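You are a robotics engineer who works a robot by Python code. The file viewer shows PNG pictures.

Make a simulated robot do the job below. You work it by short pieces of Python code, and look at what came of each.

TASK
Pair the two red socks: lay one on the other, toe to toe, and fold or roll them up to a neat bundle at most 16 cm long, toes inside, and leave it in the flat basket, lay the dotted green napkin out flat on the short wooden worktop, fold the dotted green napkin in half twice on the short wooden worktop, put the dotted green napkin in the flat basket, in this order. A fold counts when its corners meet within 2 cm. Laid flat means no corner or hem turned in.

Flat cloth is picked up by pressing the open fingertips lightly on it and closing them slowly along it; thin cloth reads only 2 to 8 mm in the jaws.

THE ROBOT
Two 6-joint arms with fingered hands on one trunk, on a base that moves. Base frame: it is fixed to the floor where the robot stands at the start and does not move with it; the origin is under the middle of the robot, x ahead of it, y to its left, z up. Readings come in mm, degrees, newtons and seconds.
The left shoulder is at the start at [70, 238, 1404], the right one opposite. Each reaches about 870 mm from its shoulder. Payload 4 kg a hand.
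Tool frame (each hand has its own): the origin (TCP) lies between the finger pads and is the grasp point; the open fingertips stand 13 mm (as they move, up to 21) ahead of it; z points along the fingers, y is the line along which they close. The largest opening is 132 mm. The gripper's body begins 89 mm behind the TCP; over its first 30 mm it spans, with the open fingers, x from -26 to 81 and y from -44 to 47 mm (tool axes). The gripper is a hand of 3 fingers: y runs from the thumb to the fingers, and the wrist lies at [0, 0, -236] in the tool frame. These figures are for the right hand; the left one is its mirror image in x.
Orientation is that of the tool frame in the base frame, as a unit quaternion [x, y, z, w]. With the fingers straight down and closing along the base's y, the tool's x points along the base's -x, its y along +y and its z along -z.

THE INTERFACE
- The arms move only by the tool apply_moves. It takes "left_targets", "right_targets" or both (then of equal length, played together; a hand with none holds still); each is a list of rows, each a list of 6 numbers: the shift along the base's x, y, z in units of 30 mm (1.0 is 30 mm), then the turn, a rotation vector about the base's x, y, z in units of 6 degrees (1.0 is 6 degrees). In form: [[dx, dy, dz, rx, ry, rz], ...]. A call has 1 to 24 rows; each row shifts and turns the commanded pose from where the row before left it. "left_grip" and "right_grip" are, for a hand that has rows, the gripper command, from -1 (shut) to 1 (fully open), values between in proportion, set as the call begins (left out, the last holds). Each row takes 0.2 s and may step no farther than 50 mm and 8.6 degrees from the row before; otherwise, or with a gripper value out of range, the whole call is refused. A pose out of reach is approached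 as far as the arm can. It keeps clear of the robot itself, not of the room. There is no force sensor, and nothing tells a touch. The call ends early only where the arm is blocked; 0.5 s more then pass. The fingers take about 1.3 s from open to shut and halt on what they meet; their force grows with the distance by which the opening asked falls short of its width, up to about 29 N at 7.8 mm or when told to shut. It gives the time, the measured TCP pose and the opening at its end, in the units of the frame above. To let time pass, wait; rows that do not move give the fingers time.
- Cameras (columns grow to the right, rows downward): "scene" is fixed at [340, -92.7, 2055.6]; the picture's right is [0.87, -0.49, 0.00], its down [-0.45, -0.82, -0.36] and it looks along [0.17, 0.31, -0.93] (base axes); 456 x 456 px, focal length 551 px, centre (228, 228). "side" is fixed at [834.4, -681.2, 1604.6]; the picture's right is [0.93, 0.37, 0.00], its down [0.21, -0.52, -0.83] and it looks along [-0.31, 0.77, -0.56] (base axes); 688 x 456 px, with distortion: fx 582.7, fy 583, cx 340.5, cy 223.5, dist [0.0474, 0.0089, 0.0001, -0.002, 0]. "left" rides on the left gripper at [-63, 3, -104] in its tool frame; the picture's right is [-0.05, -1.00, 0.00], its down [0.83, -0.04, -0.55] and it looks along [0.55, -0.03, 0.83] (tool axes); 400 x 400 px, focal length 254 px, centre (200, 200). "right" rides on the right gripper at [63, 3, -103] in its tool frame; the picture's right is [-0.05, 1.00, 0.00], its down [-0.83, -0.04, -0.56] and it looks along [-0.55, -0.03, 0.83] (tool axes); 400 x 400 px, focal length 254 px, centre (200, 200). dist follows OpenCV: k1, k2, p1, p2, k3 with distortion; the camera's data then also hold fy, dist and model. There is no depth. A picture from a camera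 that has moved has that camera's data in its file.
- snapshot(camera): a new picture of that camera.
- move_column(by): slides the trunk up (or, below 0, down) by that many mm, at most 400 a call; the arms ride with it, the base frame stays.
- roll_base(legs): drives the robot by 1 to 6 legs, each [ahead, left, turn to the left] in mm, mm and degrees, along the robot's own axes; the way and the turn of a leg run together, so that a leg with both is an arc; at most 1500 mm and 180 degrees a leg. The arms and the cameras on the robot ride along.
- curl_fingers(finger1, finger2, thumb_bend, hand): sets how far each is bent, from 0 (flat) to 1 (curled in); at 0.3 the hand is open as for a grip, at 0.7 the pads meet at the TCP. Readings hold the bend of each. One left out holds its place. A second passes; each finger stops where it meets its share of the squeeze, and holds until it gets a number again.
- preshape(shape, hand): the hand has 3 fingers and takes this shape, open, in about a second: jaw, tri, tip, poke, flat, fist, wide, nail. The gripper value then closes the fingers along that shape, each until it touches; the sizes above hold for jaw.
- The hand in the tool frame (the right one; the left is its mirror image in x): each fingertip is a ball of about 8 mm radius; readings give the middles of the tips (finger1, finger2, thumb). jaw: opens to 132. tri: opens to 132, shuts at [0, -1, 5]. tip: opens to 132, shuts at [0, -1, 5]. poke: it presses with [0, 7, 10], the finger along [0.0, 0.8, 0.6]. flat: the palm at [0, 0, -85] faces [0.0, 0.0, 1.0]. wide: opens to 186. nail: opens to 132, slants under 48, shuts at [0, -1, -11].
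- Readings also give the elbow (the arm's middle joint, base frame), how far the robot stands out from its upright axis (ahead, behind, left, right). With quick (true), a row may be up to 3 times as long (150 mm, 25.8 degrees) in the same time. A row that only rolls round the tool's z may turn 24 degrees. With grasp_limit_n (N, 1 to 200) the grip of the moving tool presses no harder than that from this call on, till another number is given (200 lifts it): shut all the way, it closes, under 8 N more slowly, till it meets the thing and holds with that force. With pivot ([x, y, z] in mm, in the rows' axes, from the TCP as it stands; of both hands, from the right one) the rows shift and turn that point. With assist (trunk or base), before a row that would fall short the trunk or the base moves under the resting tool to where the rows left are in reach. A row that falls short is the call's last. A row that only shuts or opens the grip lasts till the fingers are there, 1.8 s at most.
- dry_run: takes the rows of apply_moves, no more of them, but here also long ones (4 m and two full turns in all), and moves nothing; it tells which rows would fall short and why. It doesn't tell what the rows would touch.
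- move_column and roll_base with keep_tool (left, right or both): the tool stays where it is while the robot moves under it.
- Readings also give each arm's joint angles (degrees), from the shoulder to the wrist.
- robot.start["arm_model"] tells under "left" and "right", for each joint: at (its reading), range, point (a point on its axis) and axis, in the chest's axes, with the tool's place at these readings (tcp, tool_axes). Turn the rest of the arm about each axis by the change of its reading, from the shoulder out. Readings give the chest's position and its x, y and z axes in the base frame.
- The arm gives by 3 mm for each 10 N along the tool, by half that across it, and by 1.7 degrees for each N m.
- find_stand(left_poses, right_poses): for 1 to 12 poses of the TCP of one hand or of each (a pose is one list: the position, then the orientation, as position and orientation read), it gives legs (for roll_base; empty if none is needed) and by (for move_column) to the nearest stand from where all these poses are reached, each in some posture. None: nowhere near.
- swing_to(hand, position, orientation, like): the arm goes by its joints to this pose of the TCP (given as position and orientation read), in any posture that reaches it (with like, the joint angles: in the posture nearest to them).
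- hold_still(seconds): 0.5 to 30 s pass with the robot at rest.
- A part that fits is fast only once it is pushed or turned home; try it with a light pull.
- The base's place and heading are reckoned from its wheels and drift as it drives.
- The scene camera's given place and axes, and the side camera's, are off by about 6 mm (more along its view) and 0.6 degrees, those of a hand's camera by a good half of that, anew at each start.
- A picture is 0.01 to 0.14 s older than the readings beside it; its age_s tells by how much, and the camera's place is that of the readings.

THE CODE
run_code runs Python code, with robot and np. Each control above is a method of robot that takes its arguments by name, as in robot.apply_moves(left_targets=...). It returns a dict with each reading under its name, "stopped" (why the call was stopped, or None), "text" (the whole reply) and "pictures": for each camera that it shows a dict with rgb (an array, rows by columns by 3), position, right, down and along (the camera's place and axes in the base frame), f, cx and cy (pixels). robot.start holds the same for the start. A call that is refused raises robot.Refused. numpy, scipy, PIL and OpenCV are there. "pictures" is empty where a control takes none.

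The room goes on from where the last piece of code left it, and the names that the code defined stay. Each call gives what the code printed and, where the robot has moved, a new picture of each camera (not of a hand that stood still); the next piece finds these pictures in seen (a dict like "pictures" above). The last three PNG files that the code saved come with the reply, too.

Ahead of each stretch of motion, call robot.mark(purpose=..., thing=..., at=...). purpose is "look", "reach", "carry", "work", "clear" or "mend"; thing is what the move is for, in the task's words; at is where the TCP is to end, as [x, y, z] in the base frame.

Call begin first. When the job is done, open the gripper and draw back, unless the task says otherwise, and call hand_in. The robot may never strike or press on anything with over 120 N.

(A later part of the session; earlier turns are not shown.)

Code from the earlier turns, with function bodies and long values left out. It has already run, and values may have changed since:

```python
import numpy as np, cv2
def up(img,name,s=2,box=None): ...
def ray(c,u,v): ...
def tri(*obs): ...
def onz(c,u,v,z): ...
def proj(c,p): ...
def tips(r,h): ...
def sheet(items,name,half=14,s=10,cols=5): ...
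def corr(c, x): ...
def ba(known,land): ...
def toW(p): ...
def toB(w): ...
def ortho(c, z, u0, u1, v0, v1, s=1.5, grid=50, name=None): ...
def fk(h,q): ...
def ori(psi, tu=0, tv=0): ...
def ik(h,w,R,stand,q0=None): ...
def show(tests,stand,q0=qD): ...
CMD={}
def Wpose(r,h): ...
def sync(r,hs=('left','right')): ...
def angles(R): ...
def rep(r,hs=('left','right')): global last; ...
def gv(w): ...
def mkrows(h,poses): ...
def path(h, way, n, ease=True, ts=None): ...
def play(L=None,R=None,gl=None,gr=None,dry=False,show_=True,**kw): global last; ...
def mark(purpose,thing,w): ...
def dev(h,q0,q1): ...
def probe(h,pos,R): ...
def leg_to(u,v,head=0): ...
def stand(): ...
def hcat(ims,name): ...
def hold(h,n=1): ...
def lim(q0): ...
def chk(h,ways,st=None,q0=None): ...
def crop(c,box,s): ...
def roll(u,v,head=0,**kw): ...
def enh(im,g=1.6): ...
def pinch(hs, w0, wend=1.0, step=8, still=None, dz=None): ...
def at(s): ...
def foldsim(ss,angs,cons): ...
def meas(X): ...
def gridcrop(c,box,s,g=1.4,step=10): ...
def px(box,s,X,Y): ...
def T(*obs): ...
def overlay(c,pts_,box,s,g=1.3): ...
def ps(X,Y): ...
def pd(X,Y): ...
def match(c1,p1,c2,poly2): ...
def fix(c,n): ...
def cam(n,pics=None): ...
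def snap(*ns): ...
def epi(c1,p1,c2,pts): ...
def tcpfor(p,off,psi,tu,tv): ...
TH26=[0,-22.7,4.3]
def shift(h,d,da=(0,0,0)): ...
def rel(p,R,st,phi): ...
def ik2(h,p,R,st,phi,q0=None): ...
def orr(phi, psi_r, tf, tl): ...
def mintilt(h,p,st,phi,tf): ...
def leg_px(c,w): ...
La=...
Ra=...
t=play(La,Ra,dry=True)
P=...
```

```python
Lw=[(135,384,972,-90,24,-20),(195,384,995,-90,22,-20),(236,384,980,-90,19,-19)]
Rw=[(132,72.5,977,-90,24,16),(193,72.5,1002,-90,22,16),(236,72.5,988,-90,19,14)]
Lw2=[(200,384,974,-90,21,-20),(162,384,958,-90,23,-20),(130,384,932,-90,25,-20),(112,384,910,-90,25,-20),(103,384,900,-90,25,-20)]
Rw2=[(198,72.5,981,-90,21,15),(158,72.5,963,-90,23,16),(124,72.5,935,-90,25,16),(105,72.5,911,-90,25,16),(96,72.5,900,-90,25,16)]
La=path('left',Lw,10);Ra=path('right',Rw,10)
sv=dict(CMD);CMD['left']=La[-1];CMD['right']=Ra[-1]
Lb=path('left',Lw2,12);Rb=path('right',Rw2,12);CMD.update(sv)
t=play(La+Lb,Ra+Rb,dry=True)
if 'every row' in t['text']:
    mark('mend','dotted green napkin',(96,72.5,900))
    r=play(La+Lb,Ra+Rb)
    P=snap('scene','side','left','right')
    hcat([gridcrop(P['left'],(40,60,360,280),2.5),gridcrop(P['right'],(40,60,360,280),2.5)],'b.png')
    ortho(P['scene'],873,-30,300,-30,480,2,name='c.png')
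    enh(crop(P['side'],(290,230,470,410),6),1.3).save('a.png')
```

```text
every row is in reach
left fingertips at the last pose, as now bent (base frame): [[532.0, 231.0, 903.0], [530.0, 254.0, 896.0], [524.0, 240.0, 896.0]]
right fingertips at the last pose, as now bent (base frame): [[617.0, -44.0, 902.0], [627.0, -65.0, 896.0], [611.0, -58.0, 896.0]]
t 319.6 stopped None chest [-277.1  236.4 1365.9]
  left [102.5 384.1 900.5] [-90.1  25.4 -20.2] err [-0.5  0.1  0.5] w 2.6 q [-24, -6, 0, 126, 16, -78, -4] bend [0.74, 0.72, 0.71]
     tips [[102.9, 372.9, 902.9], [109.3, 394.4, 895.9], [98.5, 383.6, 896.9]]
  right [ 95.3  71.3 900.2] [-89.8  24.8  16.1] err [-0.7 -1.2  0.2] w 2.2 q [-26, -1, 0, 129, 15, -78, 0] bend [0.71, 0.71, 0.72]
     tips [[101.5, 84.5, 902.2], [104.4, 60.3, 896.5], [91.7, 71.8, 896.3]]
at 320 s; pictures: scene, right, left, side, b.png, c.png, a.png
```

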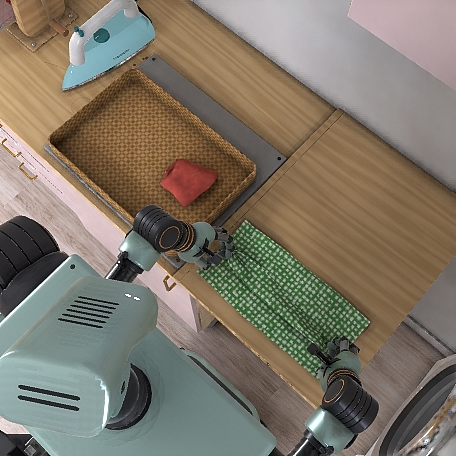

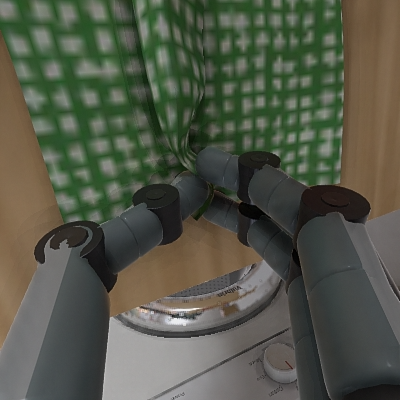

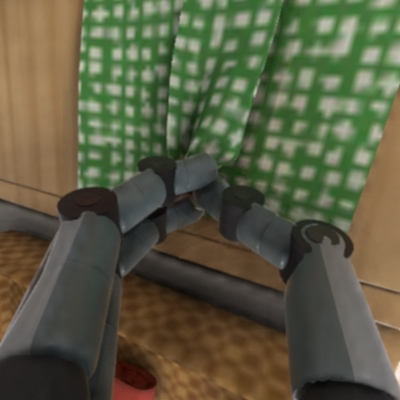

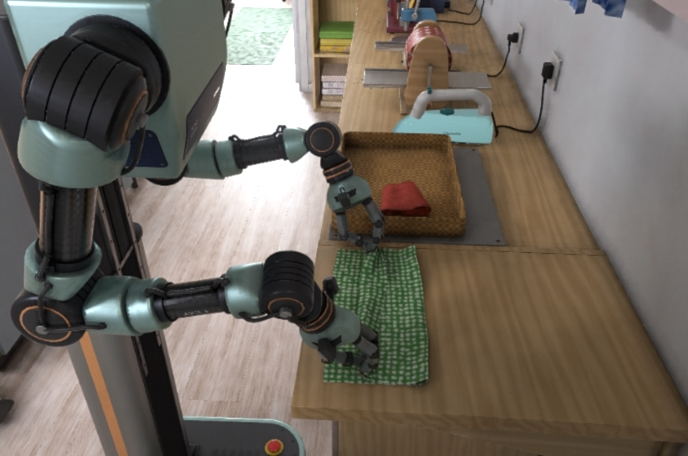

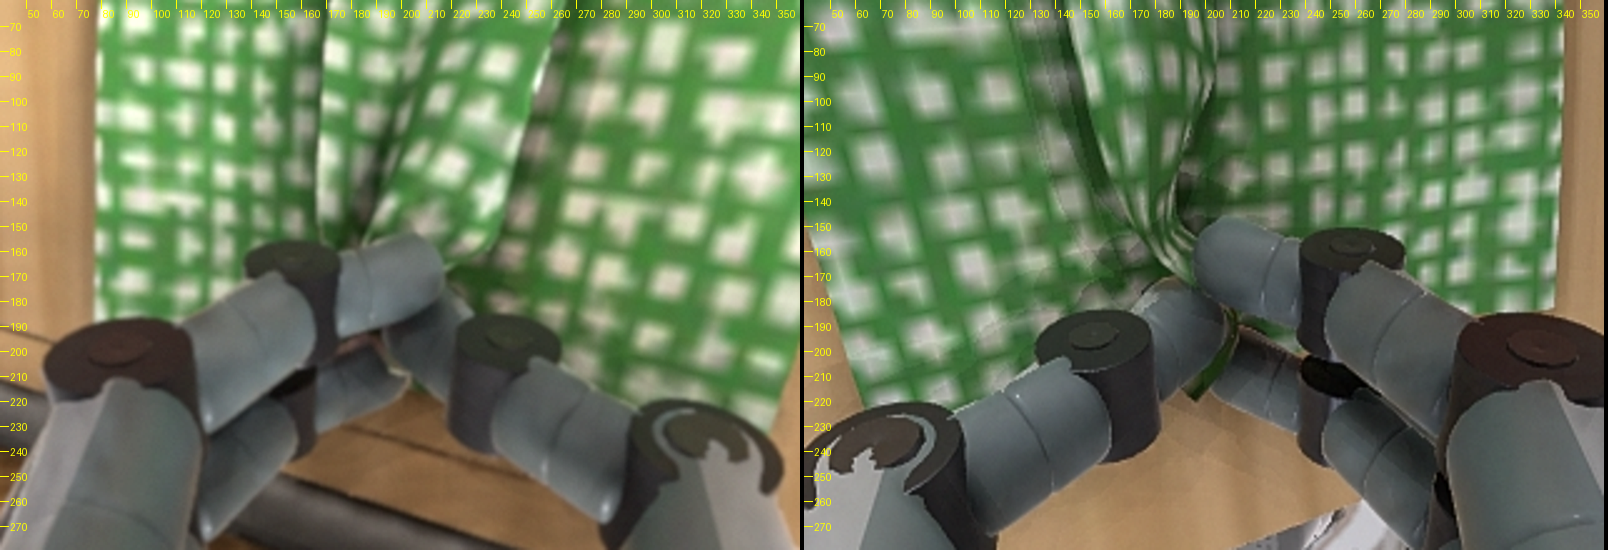

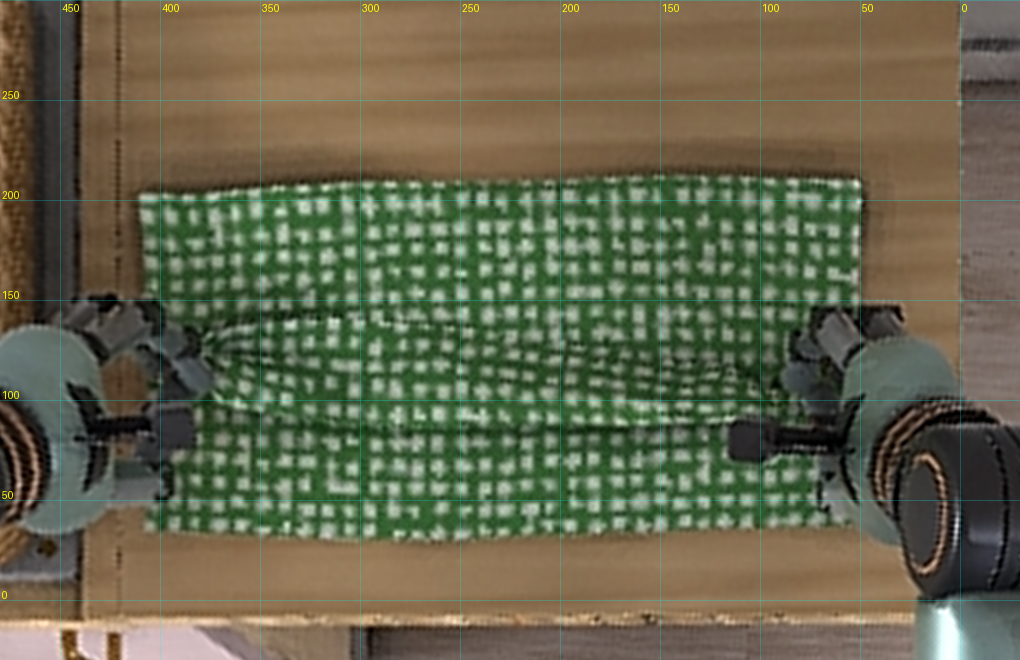

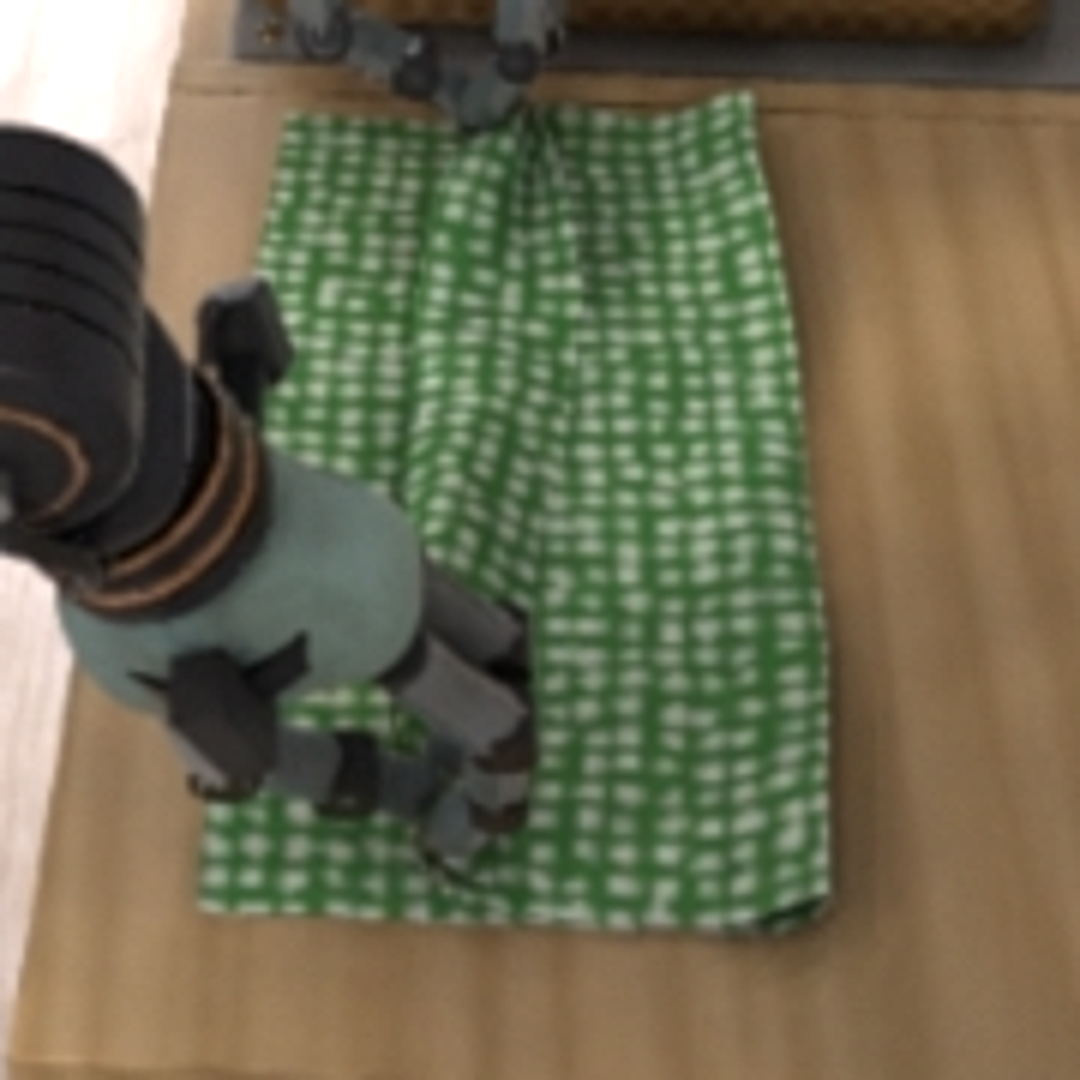

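```python
S,C=P['side'],P['scene']
hcat([gridcrop(S,(395,360,440,395),16,1.6,5),gridcrop(S,(395,235,440,270),16,1.6,5)],'a.png')
hcat([gridcrop(C,(350,305,385,340),16,1.3,5),gridcrop(C,(228,205,263,240),16,1.3,5)],'b.png')
print('K2',toW(onz(S,322.7,381.7,874)),'K3',toW(onz(S,337,249,874)))
```

```text
K2 [ 38.2  48.5 874. ] K3 [ 35.1 404.  874. ]
at 320 s; pictures: a.png, b.png
```

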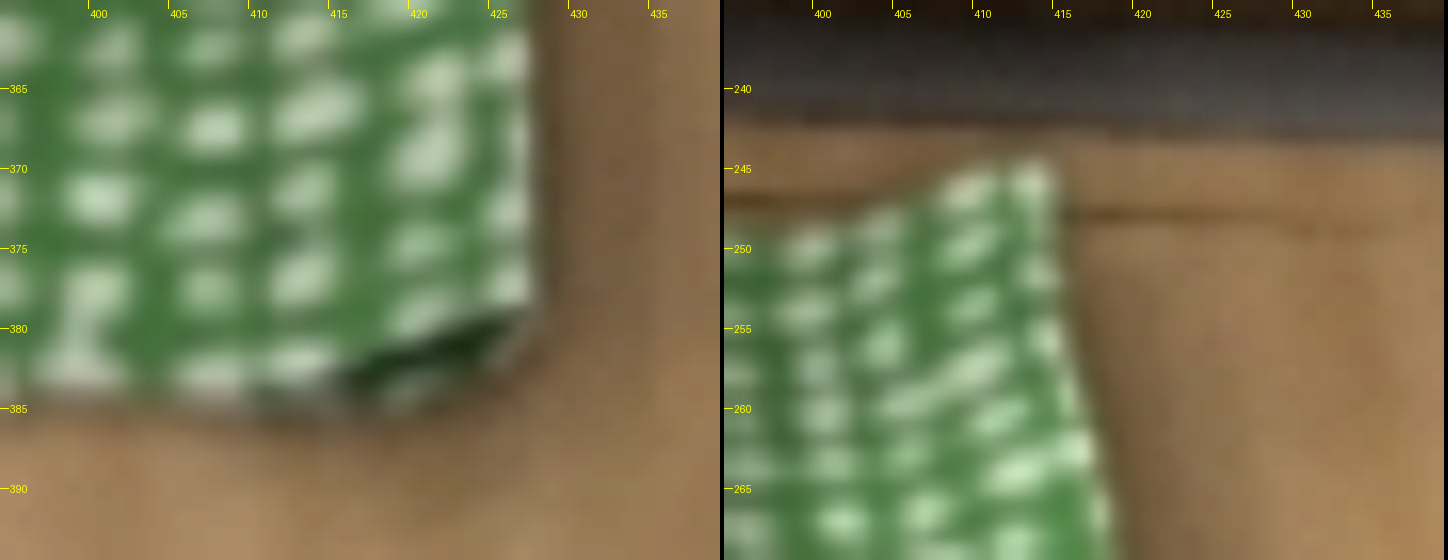

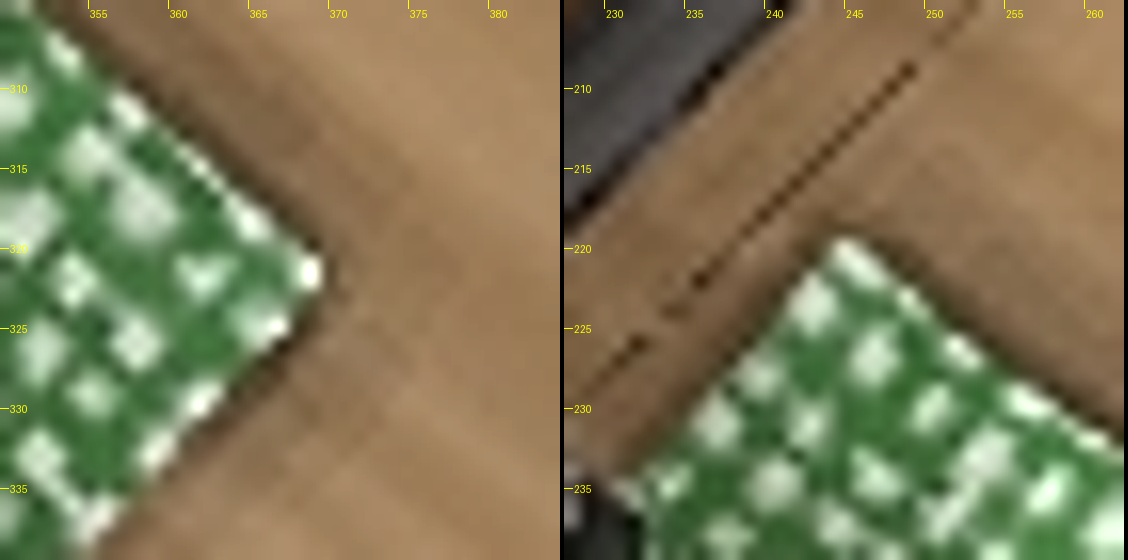

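```python
a,e=T((S,427.8,378.5),(C,369.7,321.5));print('right apex',a,e)
b,e=T((S,415,244.3),(C,245,219));print('left apex',b,e)
lo=toW(onz(S,419,385.5,874));print('liftoff',lo, 'lower len',lo[0]-38+np.linalg.norm(a-lo))
for nm,c,pts in(('L',P['left'],[(77,150),(77,186),(355,205)]),('R',P['right'],[(340,182),(63,220)])):
    for p in pts: print(nm,p,[toW(onz(c,*p,z)) for z in(874,888)])
```

```text
right apex [203.8  51.6 890.3] [0.2, 0.2]
left apex [197.3 406.4 892. ] [0.3, 0.3]
liftoff [191.3  50.9 874. ] lower len 173.8857323341221
L (77, 150) [array([215.6, 380.1, 874. ]), array([199.7, 378. , 888. ])]
L (77, 186) [array([215.4, 407.5, 874. ]), array([199.5, 402.6, 888. ])]
L (355, 205) [array([ 32.5, 381.8, 874. ]), array([ 35. , 379.5, 888. ])]
R (340, 182) [array([228.8,  36.9, 874. ]), array([210.5,  43.5, 888. ])]
R (63, 220) [array([ 30.4,  59.6, 874. ]), array([ 32.3,  63.9, 888. ])]
at 320 s; pictures: none, as the robot has not moved
```

```python
mark('work','dotted green napkin',(69,72,901))
r=play(path('left',[(76,385,901,-90,22,-20)],4),path('right',[(69,72,901,-90,22,16)],4))
P1=snap('scene','side')
ortho(P1['scene'],873,-30,300,-30,480,2,name='a.png')
mark('clear','dotted green napkin',(75,72,915))
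r=play(hold('left',1)+path('left',[(80,385,915,-90,16,-20)],4),hold('right',1)+path('right',[(73,72,915,-90,16,16)],4),gl=56,gr=56,grasp_limit_n=200)
P=snap('scene','side','left','right')
ortho(P['scene'],873,-30,300,-30,480,2,name='c.png')
enh(crop(P['side'],(290,230,470,410),6),1.3).save('b.png')
```

```text
t 320.9 stopped None chest [-277.1  236.4 1365.9]
  left [ 75.9 386.  901.4] [-90.2  22.1 -20.1] err [-0.1  1.   0.4] w 2.2 q [-26, -6, 0, 129, 16, -82, -4] bend [0.74, 0.72, 0.71]
     tips [[76.2, 374.8, 903.8], [82.5, 396.3, 896.4], [71.6, 385.6, 898.0]]
  right [ 66.5  72.2 901.5] [-90.2  22.4  15.8] err [-2.5  0.2  0.5] w 2.2 q [-30, -3, 0, 132, 14, -80, 0] bend [0.71, 0.71, 0.72]
     tips [[72.8, 85.3, 903.2], [75.4, 61.2, 897.5], [62.8, 72.7, 897.8]]
t 323.1 stopped None chest [-277.3  235.9 1364.8]
  left [ 79.5 384.2 915.7] [-89.9  16.2 -19.9] err [-0.5 -0.8  0.7] w 55.7 q [-20, -5, 0, 129, 16, -93, 0] bend [0.53, 0.53, 0.53]
     tips [[114.7, 373.5, 925.6], [116.3, 395.9, 917.0], [44.9, 381.0, 902.6]]
  right [ 71.3  71.1 914.7] [-89.8  16.1  15.9] err [-1.7 -0.9 -0.3] w 56.1 q [-23, -2, 0, 132, 14, -92, 2] bend [0.53, 0.53, 0.53]
     tips [[106.6, 82.4, 923.3], [108.1, 60.0, 916.6], [36.3, 73.4, 900.6]]
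at 323 s; pictures: scene, right, left, side, a.png, c.png, b.png
```

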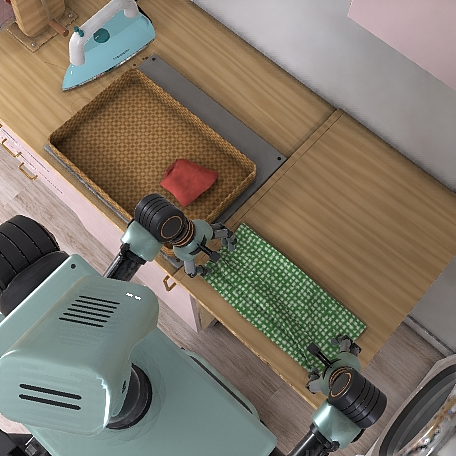

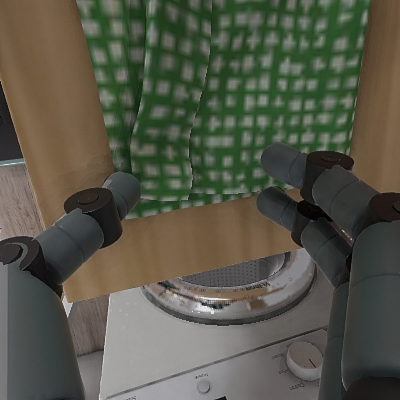

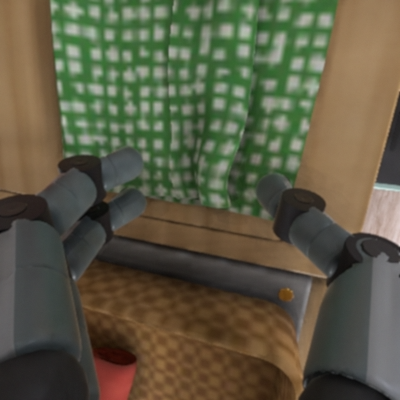

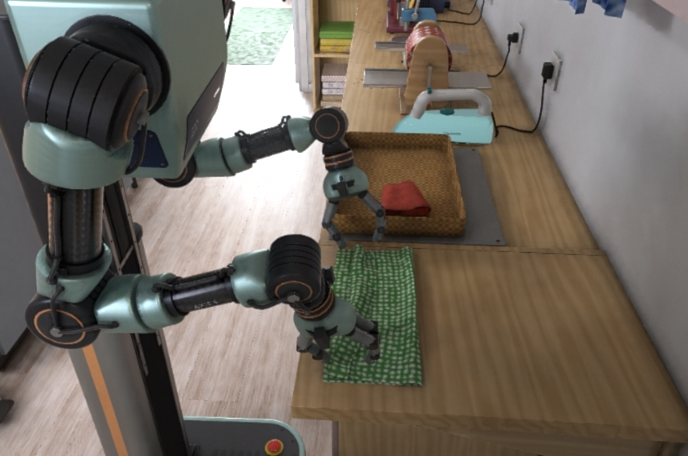

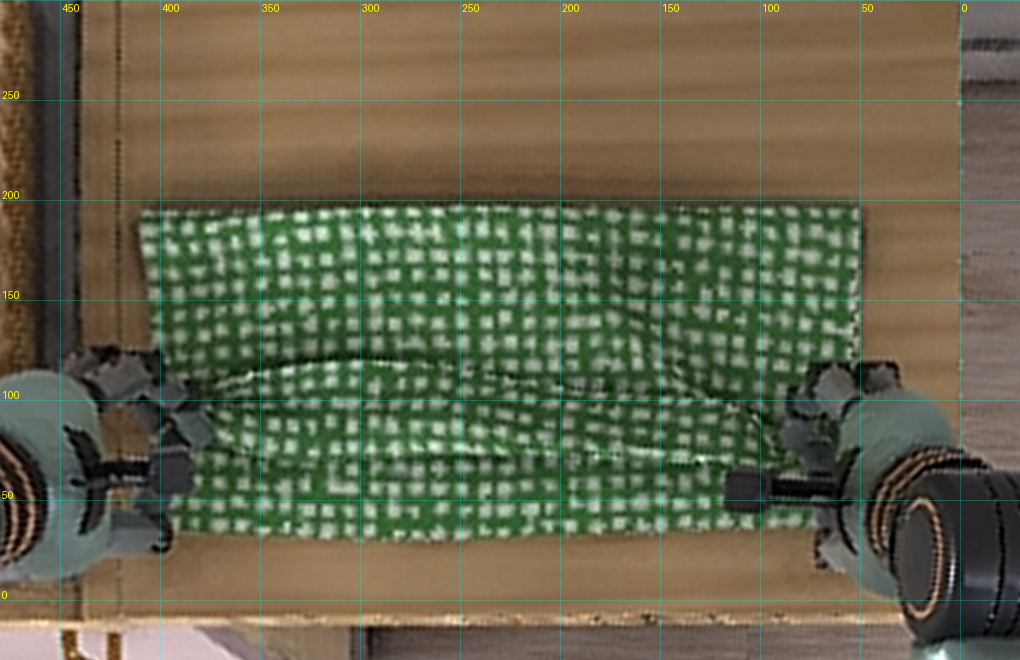

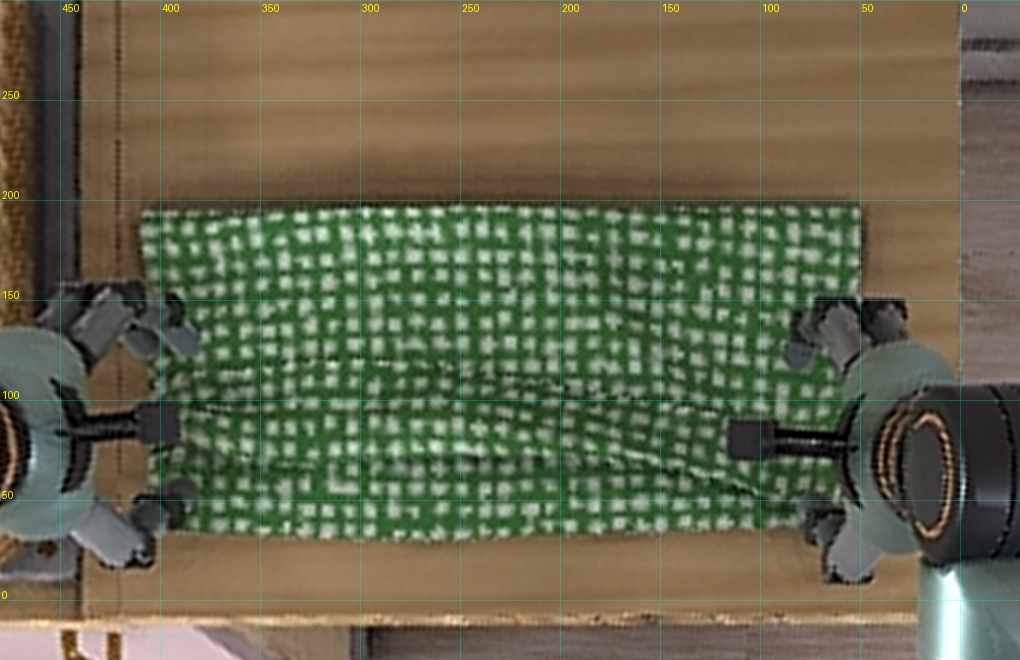

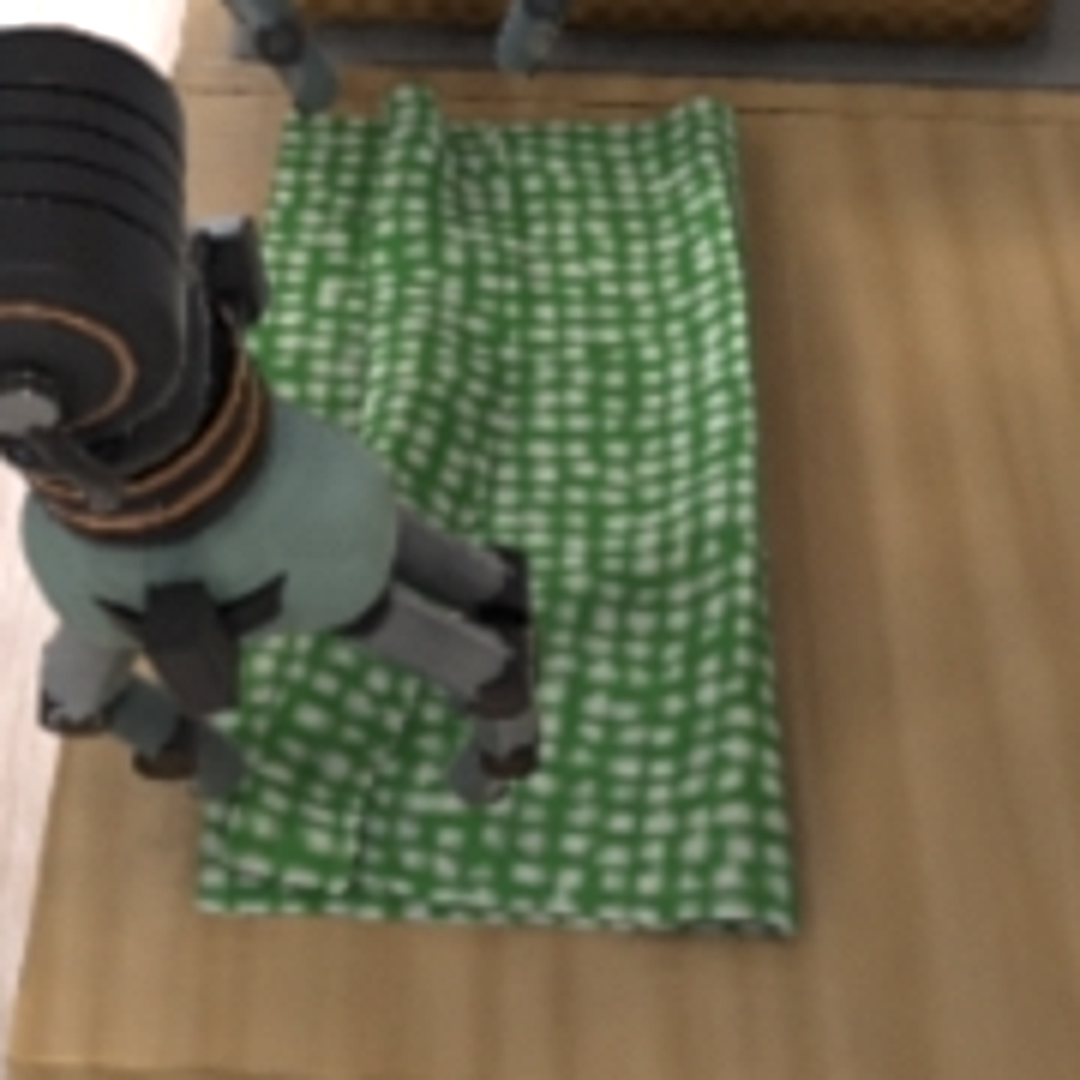

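```python
hcat([gridcrop(P['left'],(120,100,300,240),5,1.5),],'a.png')
hcat([gridcrop(P['right'],(100,100,300,240),5,1.7)],'b.png')
hcat([gridcrop(P['side'],(318,345,378,390),12,1.6,5),gridcrop(P['side'],(332,236,392,281),12,1.6,5)],'c.png')
```

```text
at 323 s; pictures: a.png, b.png, c.png
```

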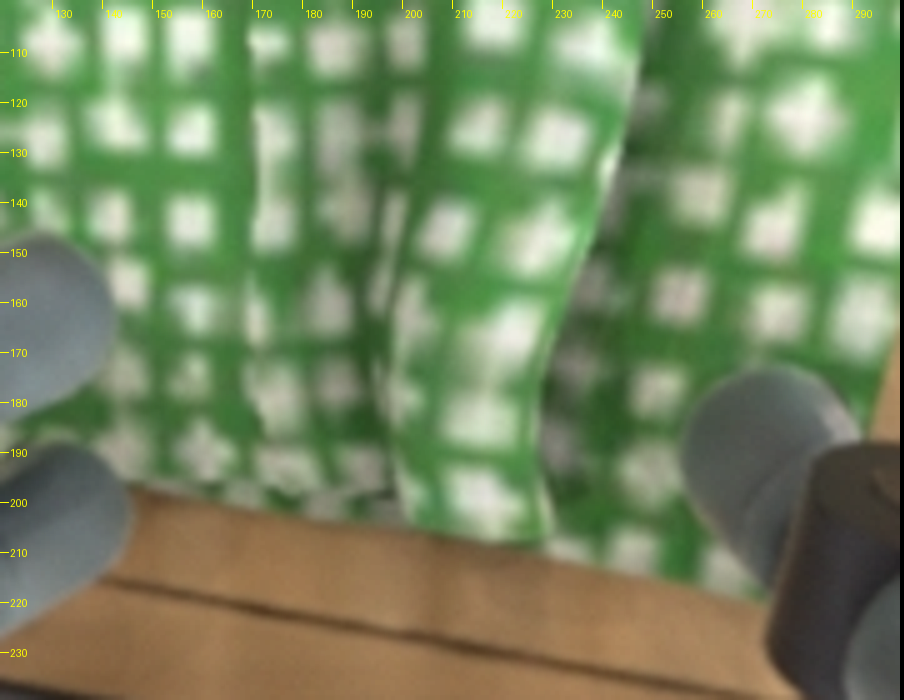

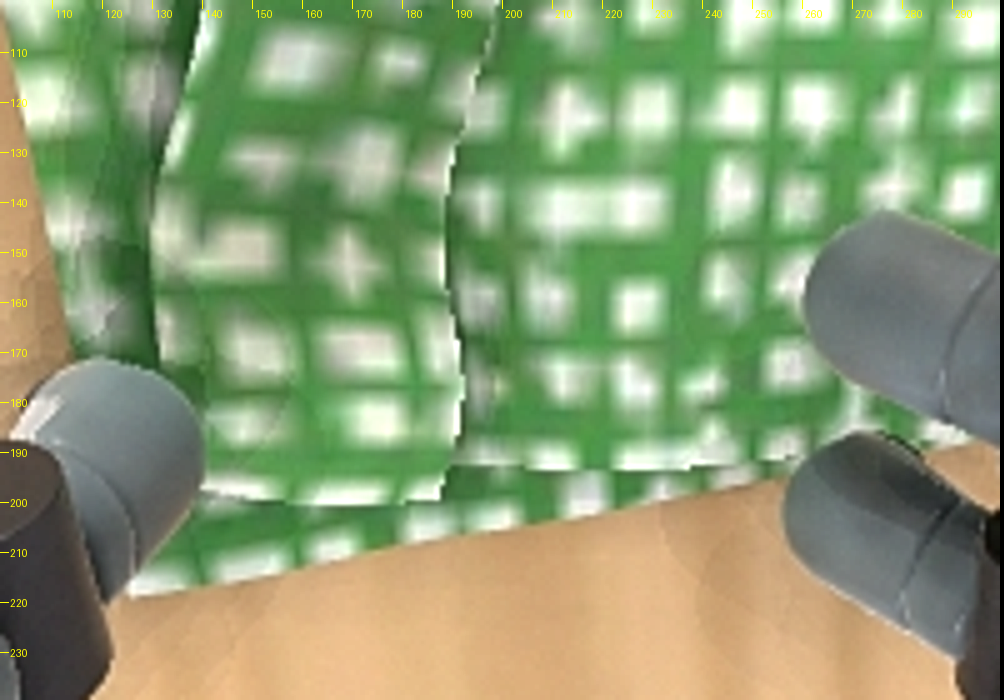

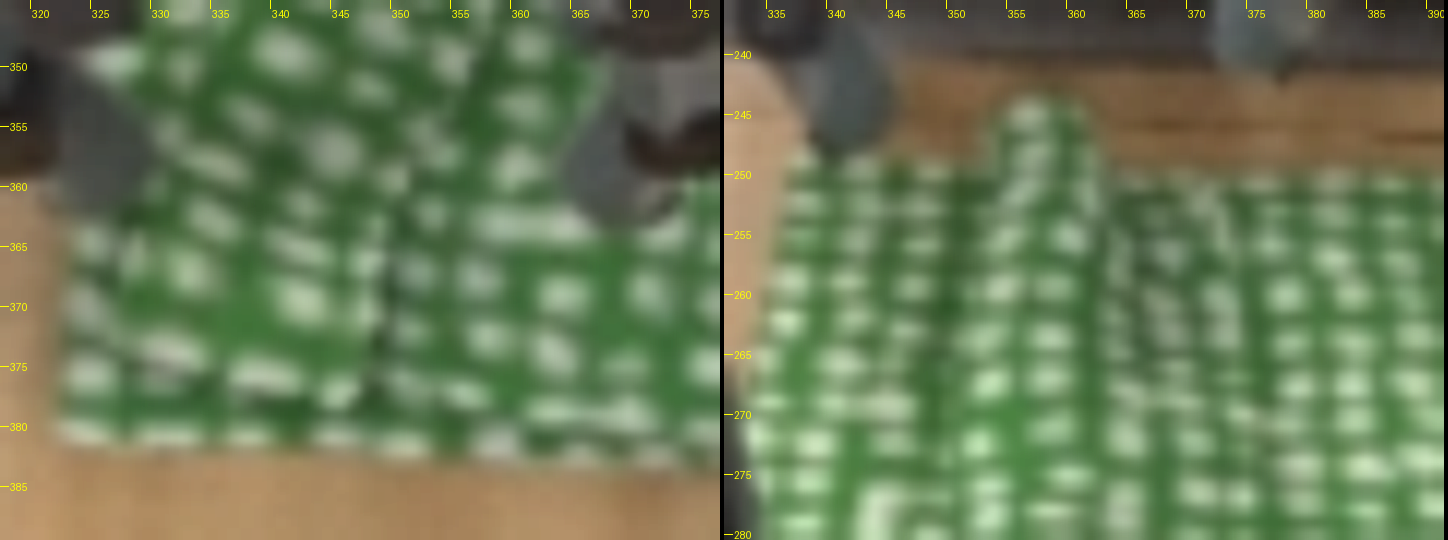

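```python
S,C,Lc,Rc=P['side'],P['scene'],P['left'],P['right']
print('K1',T((S,347,378.5),(Rc,187,199)),'bendR',T((S,327.5,374),(Rc,138,196)),'K2',T((S,322.5,381.5),(Rc,125.5,219)))
print('ridge near',T((S,354,245),(Lc,229,208)),'ridge far',T((S,360.5,243.5),(Lc,200,205)),'K4',T((S,372,251),(Lc,171,195)))
print('K3',toW(onz(S,337,248.3,874)),toW(onz(Lc,298,175,874)),toW(onz(Lc,272,220,874)))
for p in [(171,110),(169,160),(172,10),(172,60)]: print('hemL',p,toW(onz(Lc,*p,880)))
for p in [(248,100),(252,50),(258,5)]: print('bendL',p,toW(onz(Lc,*p,884)))
for p in [(189,150),(198,102),(208,50),(212,2)]: print('hemR',p,toW(onz(Rc,*p,882)))
for p in [(130,150),(140,102),(146,50),(150,2)]: print('bendR',p,toW(onz(Rc,*p,882)))
hcat([gridcrop(S,(400,360,440,395),16,1.6,5),gridcrop(S,(390,235,430,270),16,1.6,5)],'a.png')
hcat([gridcrop(C,(350,305,385,340),16,1.3,5),gridcrop(C,(224,208,259,243),16,1.3,5)],'b.png')
```

```text
K1 (array([ 74.2,  52.5, 878.7]), [2.6, 2.6]) bendR (array([ 43.5,  59.7, 879.6]), [1.4, 1.4]) K2 (array([ 35.3,  46. , 877.4]), [2.9, 2.9])
ridge near (array([ 69.6, 399.6, 889. ]), [1.4, 1.4]) ridge far (array([ 84.6, 398.9, 894.4]), [0.0, 0.0]) K4 (array([109.3, 400.3, 875.4]), [0.5, 0.5])
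K3 [ 34.9 406.5 874. ] [ 31.9 376.5 874. ] [ 42.1 406.5 874. ]
hemL (171, 110) [112.2 346.3 880. ]
hemL (169, 160) [111.2 376.7 880. ]
hemL (172, 10) [115.7 292.8 880. ]
hemL (172, 60) [113.7 318.5 880. ]
bendL (248, 100) [ 66.1 338.3 884. ]
bendL (252, 50) [ 67.6 313.5 884. ]
bendL (258, 5) [ 67.6 292.9 884. ]
hemR (189, 150) [ 75.5  83.  882. ]
hemR (198, 102) [ 83.6 108.8 882. ]
hemR (208, 50) [ 91.7 134.5 882. ]
hemR (212, 2) [ 95.7 156.2 882. ]
bendR (130, 150) [ 42.2  87.1 882. ]
bendR (140, 102) [ 51.7 111.3 882. ]
bendR (146, 50) [ 58.7 135.5 882. ]
bendR (150, 2) [ 63.8 156.  882. ]
at 323 s; pictures: a.png, b.png
```

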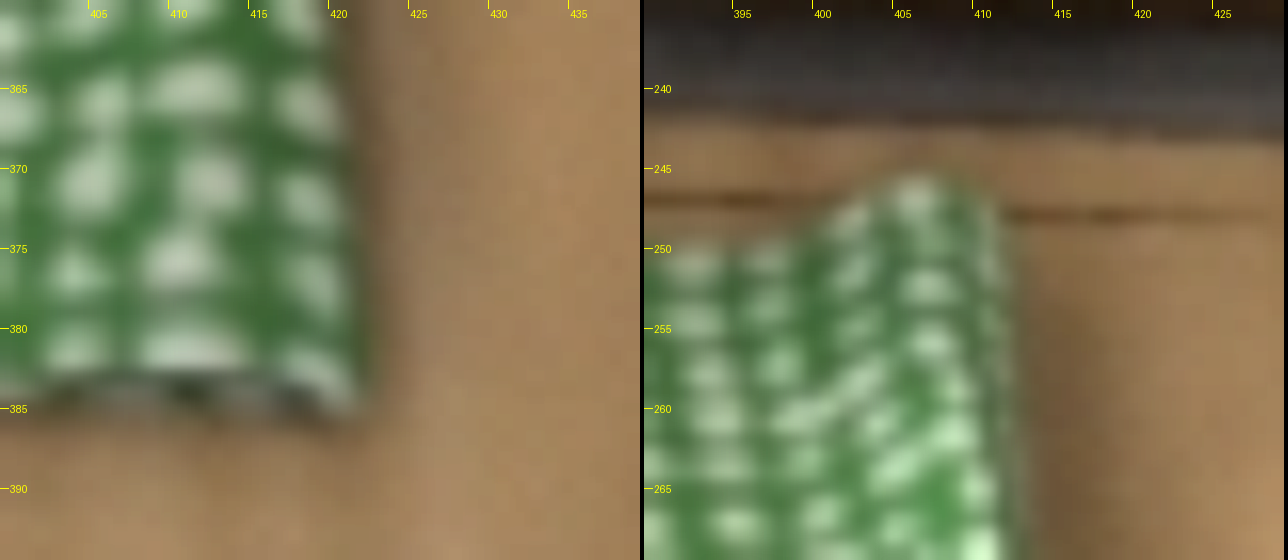

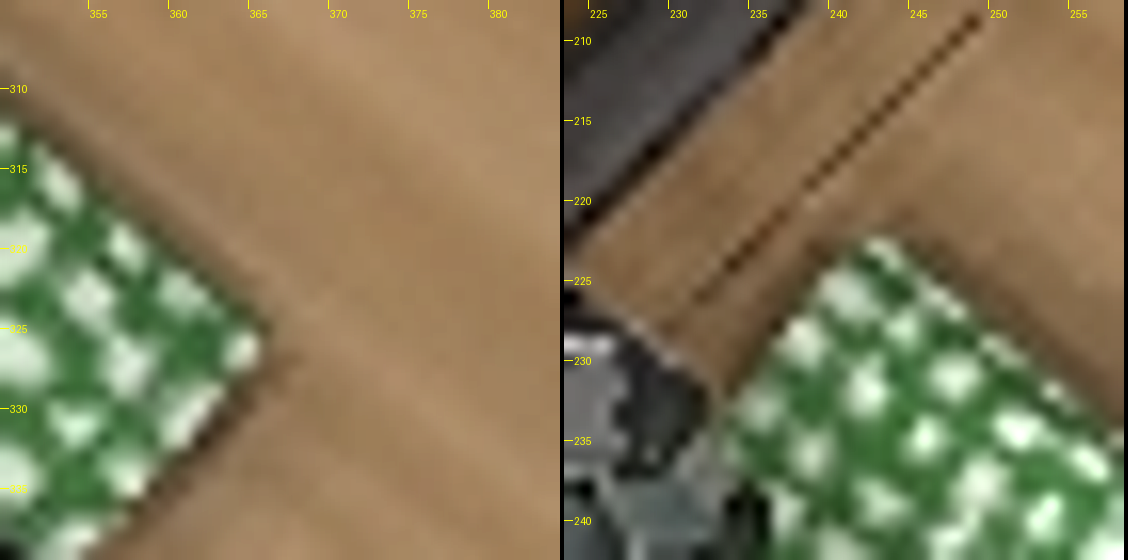

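```python
l0=tcpfor((160,368,886.5),TH26,-90,22,-21);r0=tcpfor((163,90,886.5),TH26,-90,22,16)
La=path('left',[(120,380,930,-90,19,-21),(l0[0]-2,l0[1],920,-90,22,-21),l0],9)
Ra=path('right',[(118,78,928,-90,19,16),(r0[0]-2,r0[1],918,-90,22,16),r0],9)
t=play(La,Ra,dry=True)
if 'every row' in t['text']:
    mark('mend','dotted green napkin',(r0[0]+30,r0[1],r0[2]-3))
    r=play(La,Ra,gl=26,gr=26)
    tl,tr=toW(tips(r,'left'))[2],toW(tips(r,'right'))[2]
    r=play(path('left',[shift('left',(0,0,882.8-tl[2]))],2),path('right',[shift('right',(0,0,882.8-tr[2]))],2))
    P0=snap('scene','side')
    r=play(path('left',[shift('left',(12,0,0))],3),path('right',[shift('right',(13,0,0))],3))
    P=snap('scene','side','left','right')
    ortho(P0['scene'],873,-30,300,-30,480,2,name='a.png');ortho(P['scene'],873,-30,300,-30,480,2,name='b.png')
    hcat([enh(crop(p['side'],(300,230,450,410),5),1.3) for p in(P0,P)],'c.png')
```

```text
every row is in reach
left fingertips at the last pose, as now bent (base frame): [[640.0, 253.0, 912.0], [635.0, 275.0, 904.0], [574.0, 239.0, 882.0]]
right fingertips at the last pose, as now bent (base frame): [[722.0, 4.0, 911.0], [731.0, -18.0, 904.0], [661.0, -24.0, 881.0]]
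t 325.5 stopped None chest [-276.8  236.1 1364.9]
  left [179.8 372.  896.3] [-90.2  21.9 -21. ] err [ 0.3  0.9 -2.2] w 27.0 q [-7, -7, 0, 113, 15, -84, -2] bend [0.62, 0.62, 0.62]
     tips [[199.8, 360.5, 903.5], [201.6, 382.0, 895.5], [161.1, 369.8, 884.7]]
  right [180.8  87.  898.3] [-89.9  22.3  15.8] err [-1.7 -0.6 -0.4] w 26.7 q [-8, -5, 0, 115, 11, -85, 0] bend [0.63, 0.62, 0.62]
     tips [[201.0, 99.0, 904.0], [201.8, 76.2, 899.1], [161.4, 89.1, 886.6]]
t 326.4 stopped None chest [-275.9  238.4 1365.8]
  left [179.8 371.2 897. ] [-90.2  21.9 -20.9] err [0.3 0.1 0.4] w 27.0 q [-7, -7, 0, 113, 15, -84, -2] bend [0.62, 0.62, 0.62]
     tips [[199.8, 359.8, 904.2], [201.6, 381.2, 896.1], [161.1, 369.1, 885.5]]
  right [181.2  87.4 895. ] [-89.9  22.3  15.8] err [-1.3 -0.2  0.1] w 26.7 q [-8, -5, 0, 115, 11, -84, 0] bend [0.63, 0.62, 0.62]
     tips [[201.4, 99.4, 900.7], [202.2, 76.5, 895.8], [161.9, 89.5, 883.3]]
t 327.4 stopped None chest [-275.7  238.2 1365.7]
  left [190.6 371.4 896.5] [-90.2  21.9 -21.1] err [-0.9  0.3 -0.1] w 27.0 q [-5, -6, 0, 111, 15, -84, -2] bend [0.62, 0.62, 0.62]
     tips [[210.7, 360.0, 903.7], [212.5, 381.4, 895.6], [172.0, 369.3, 885.0]]
  right [193.6  88.4 896.1] [-89.9  22.3  15.8] err [-1.9  0.8  1.2] w 27.3 q [-6, -5, 0, 113, 11, -84, 0] bend [0.63, 0.62, 0.62]
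     tips [[213.8, 100.4, 901.8], [214.6, 77.5, 896.9], [174.2, 90.5, 884.4]]
at 327 s; pictures: scene, right, left, side, a.png, b.png, c.png
```

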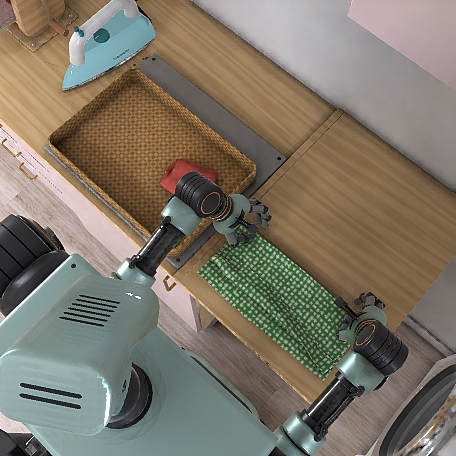

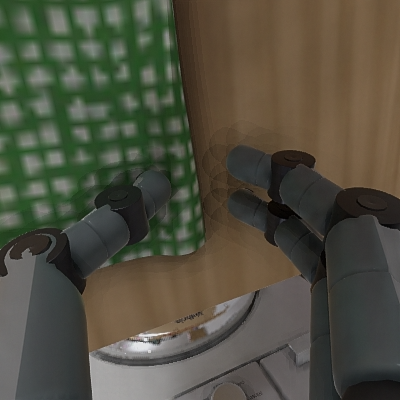

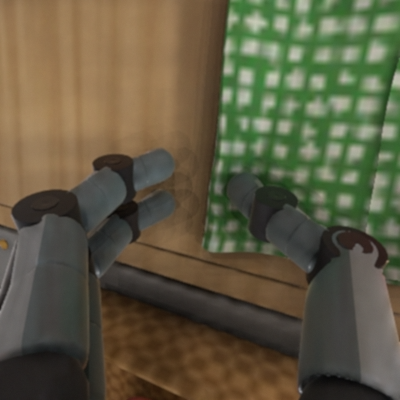

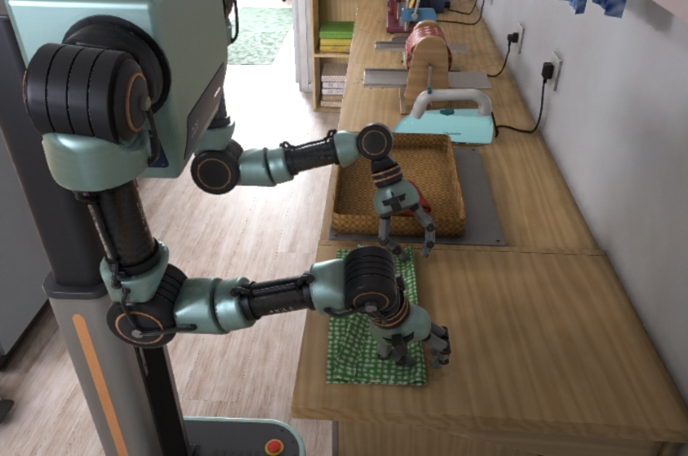

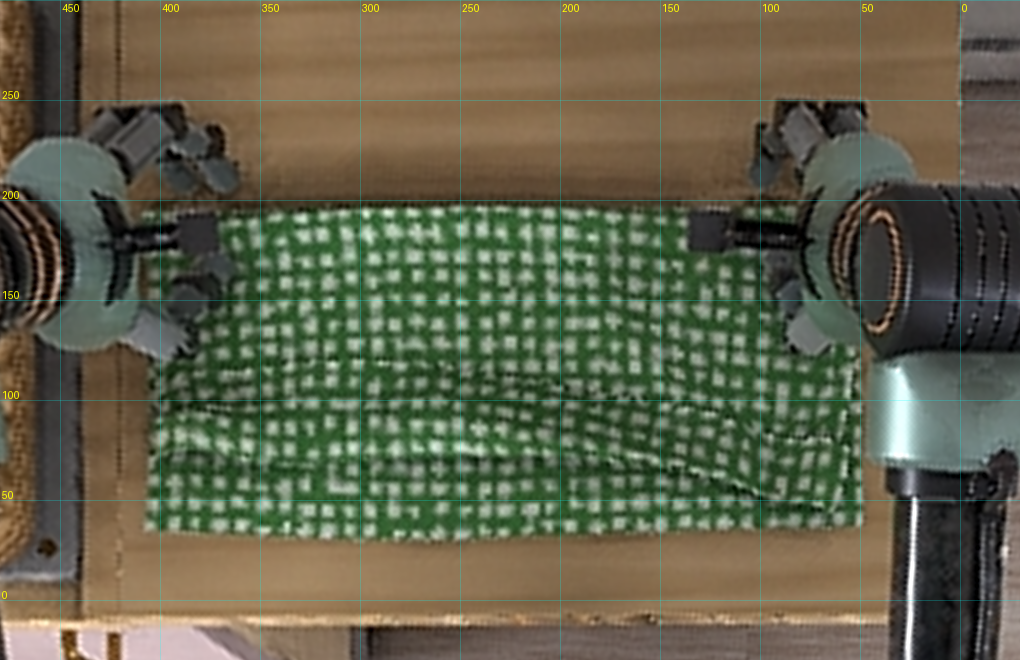

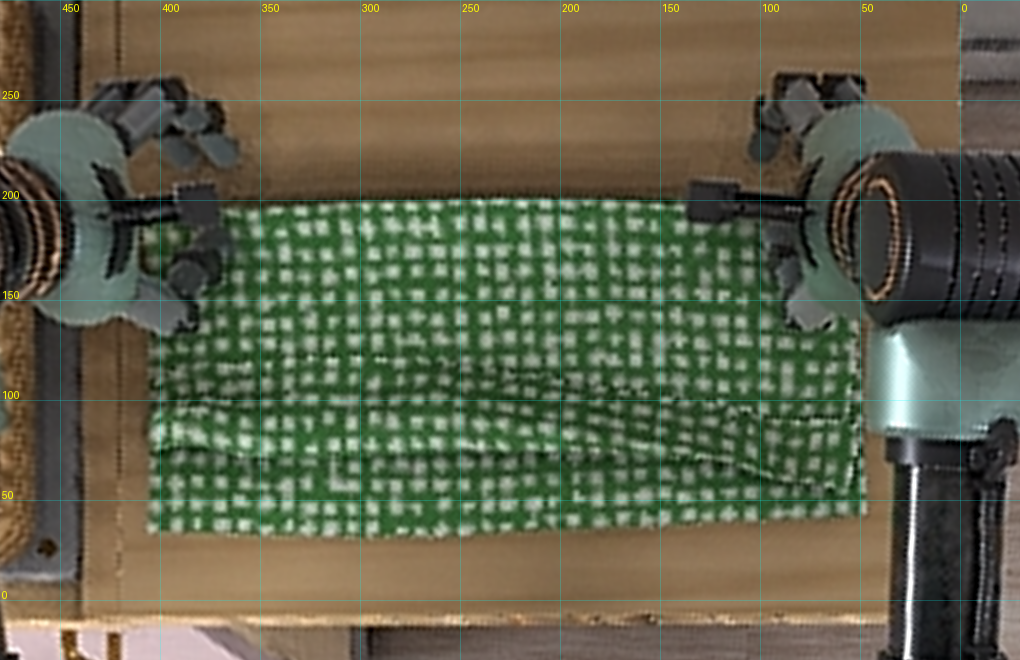

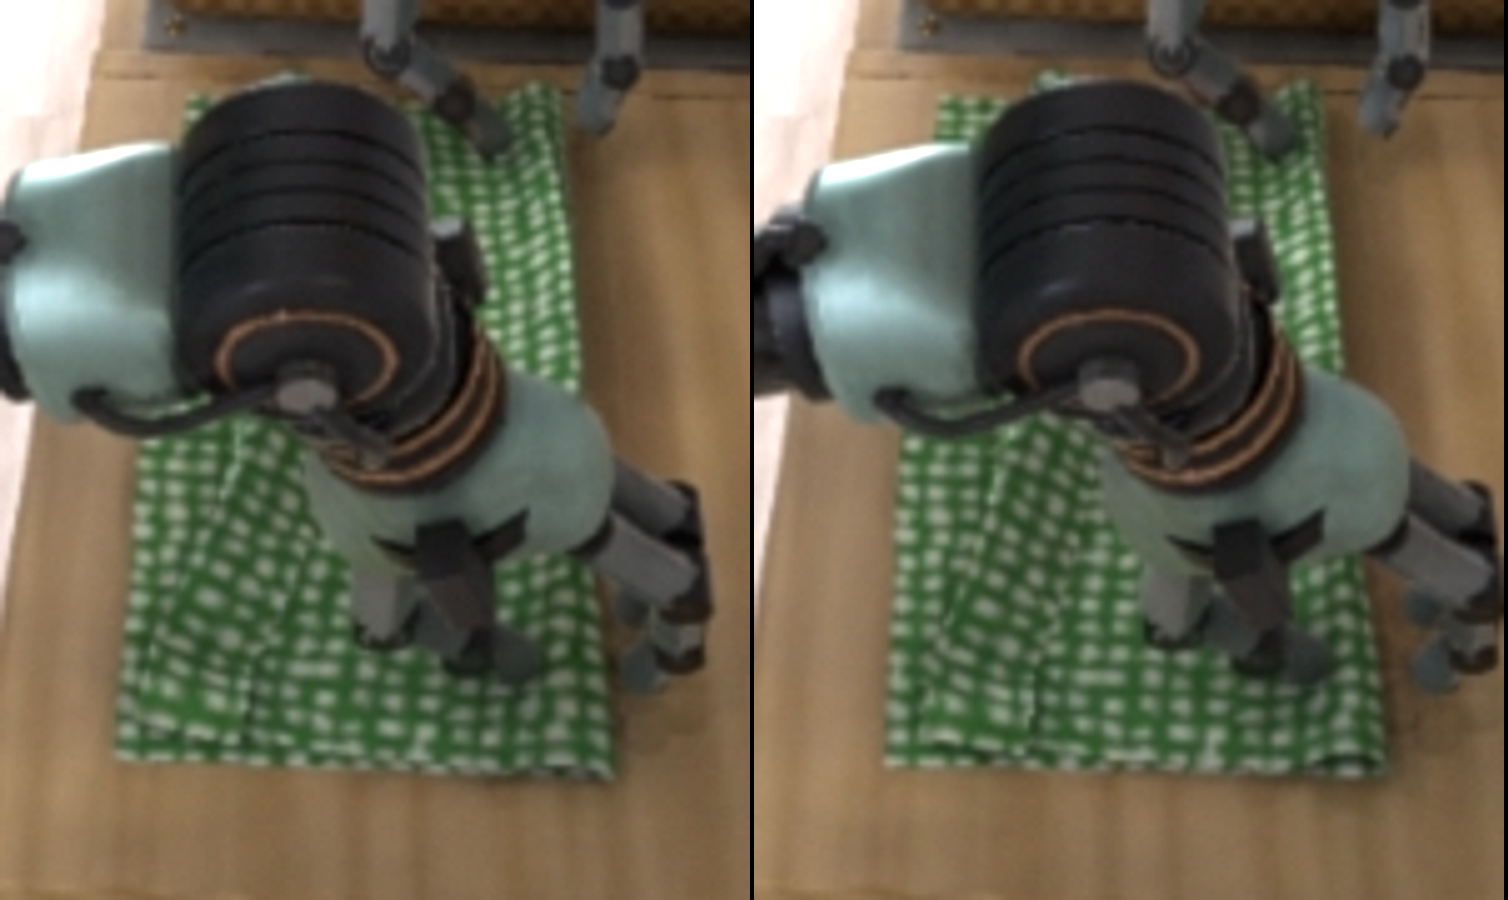

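```python
Ra=path('right',[shift('right',(-3,0,10)),shift('right',(-26,0,10)),shift('right',(-30,0,0))],5)
r=play(None,Ra)
r=play(path('left',[shift('left',(2,0,-1.2)),shift('left',(15,0,-1.2))],4),path('right',[shift('right',(16,0,0))],4))
P=snap('scene','side','left','right')
ortho(P['scene'],873,-30,300,-30,480,2,name='b.png')
hcat([enh(crop(p['side'],(300,230,450,410),5),1.3) for p in(P,)],'c.png')
```

```text
t 328.9 stopped None chest [-275.7  238.  1365.8]
  right [163.5  88.5 896.2] [-89.9  22.3  15.8] err [-2.   0.9  1.3] w 27.3 q [-11, -6, 0, 118, 10, -84, -1] bend [0.63, 0.62, 0.62]
     tips [[183.7, 100.5, 901.9], [184.5, 77.6, 897.0], [144.2, 90.6, 884.5]]
t 330.1 stopped None chest [-275.5  237.6 1364.4]
  left [205.1 373.1 895.5] [-90.2  21.9 -21.1] err [-1.4  2.   0.1] w 27.0 q [-2, -6, 0, 108, 16, -84, -1] bend [0.62, 0.62, 0.62]
     tips [[225.2, 361.7, 902.7], [226.9, 383.1, 894.6], [186.4, 371.0, 884.0]]
  right [179.6  88.5 895.3] [-89.9  22.3  15.8] err [-1.9  0.9  0.4] w 27.3 q [-8, -5, 0, 115, 11, -84, 0] bend [0.63, 0.62, 0.62]
     tips [[199.8, 100.5, 901.0], [200.6, 77.7, 896.1], [160.2, 90.6, 883.6]]
at 330 s; pictures: scene, right, left, side, b.png, c.png
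```

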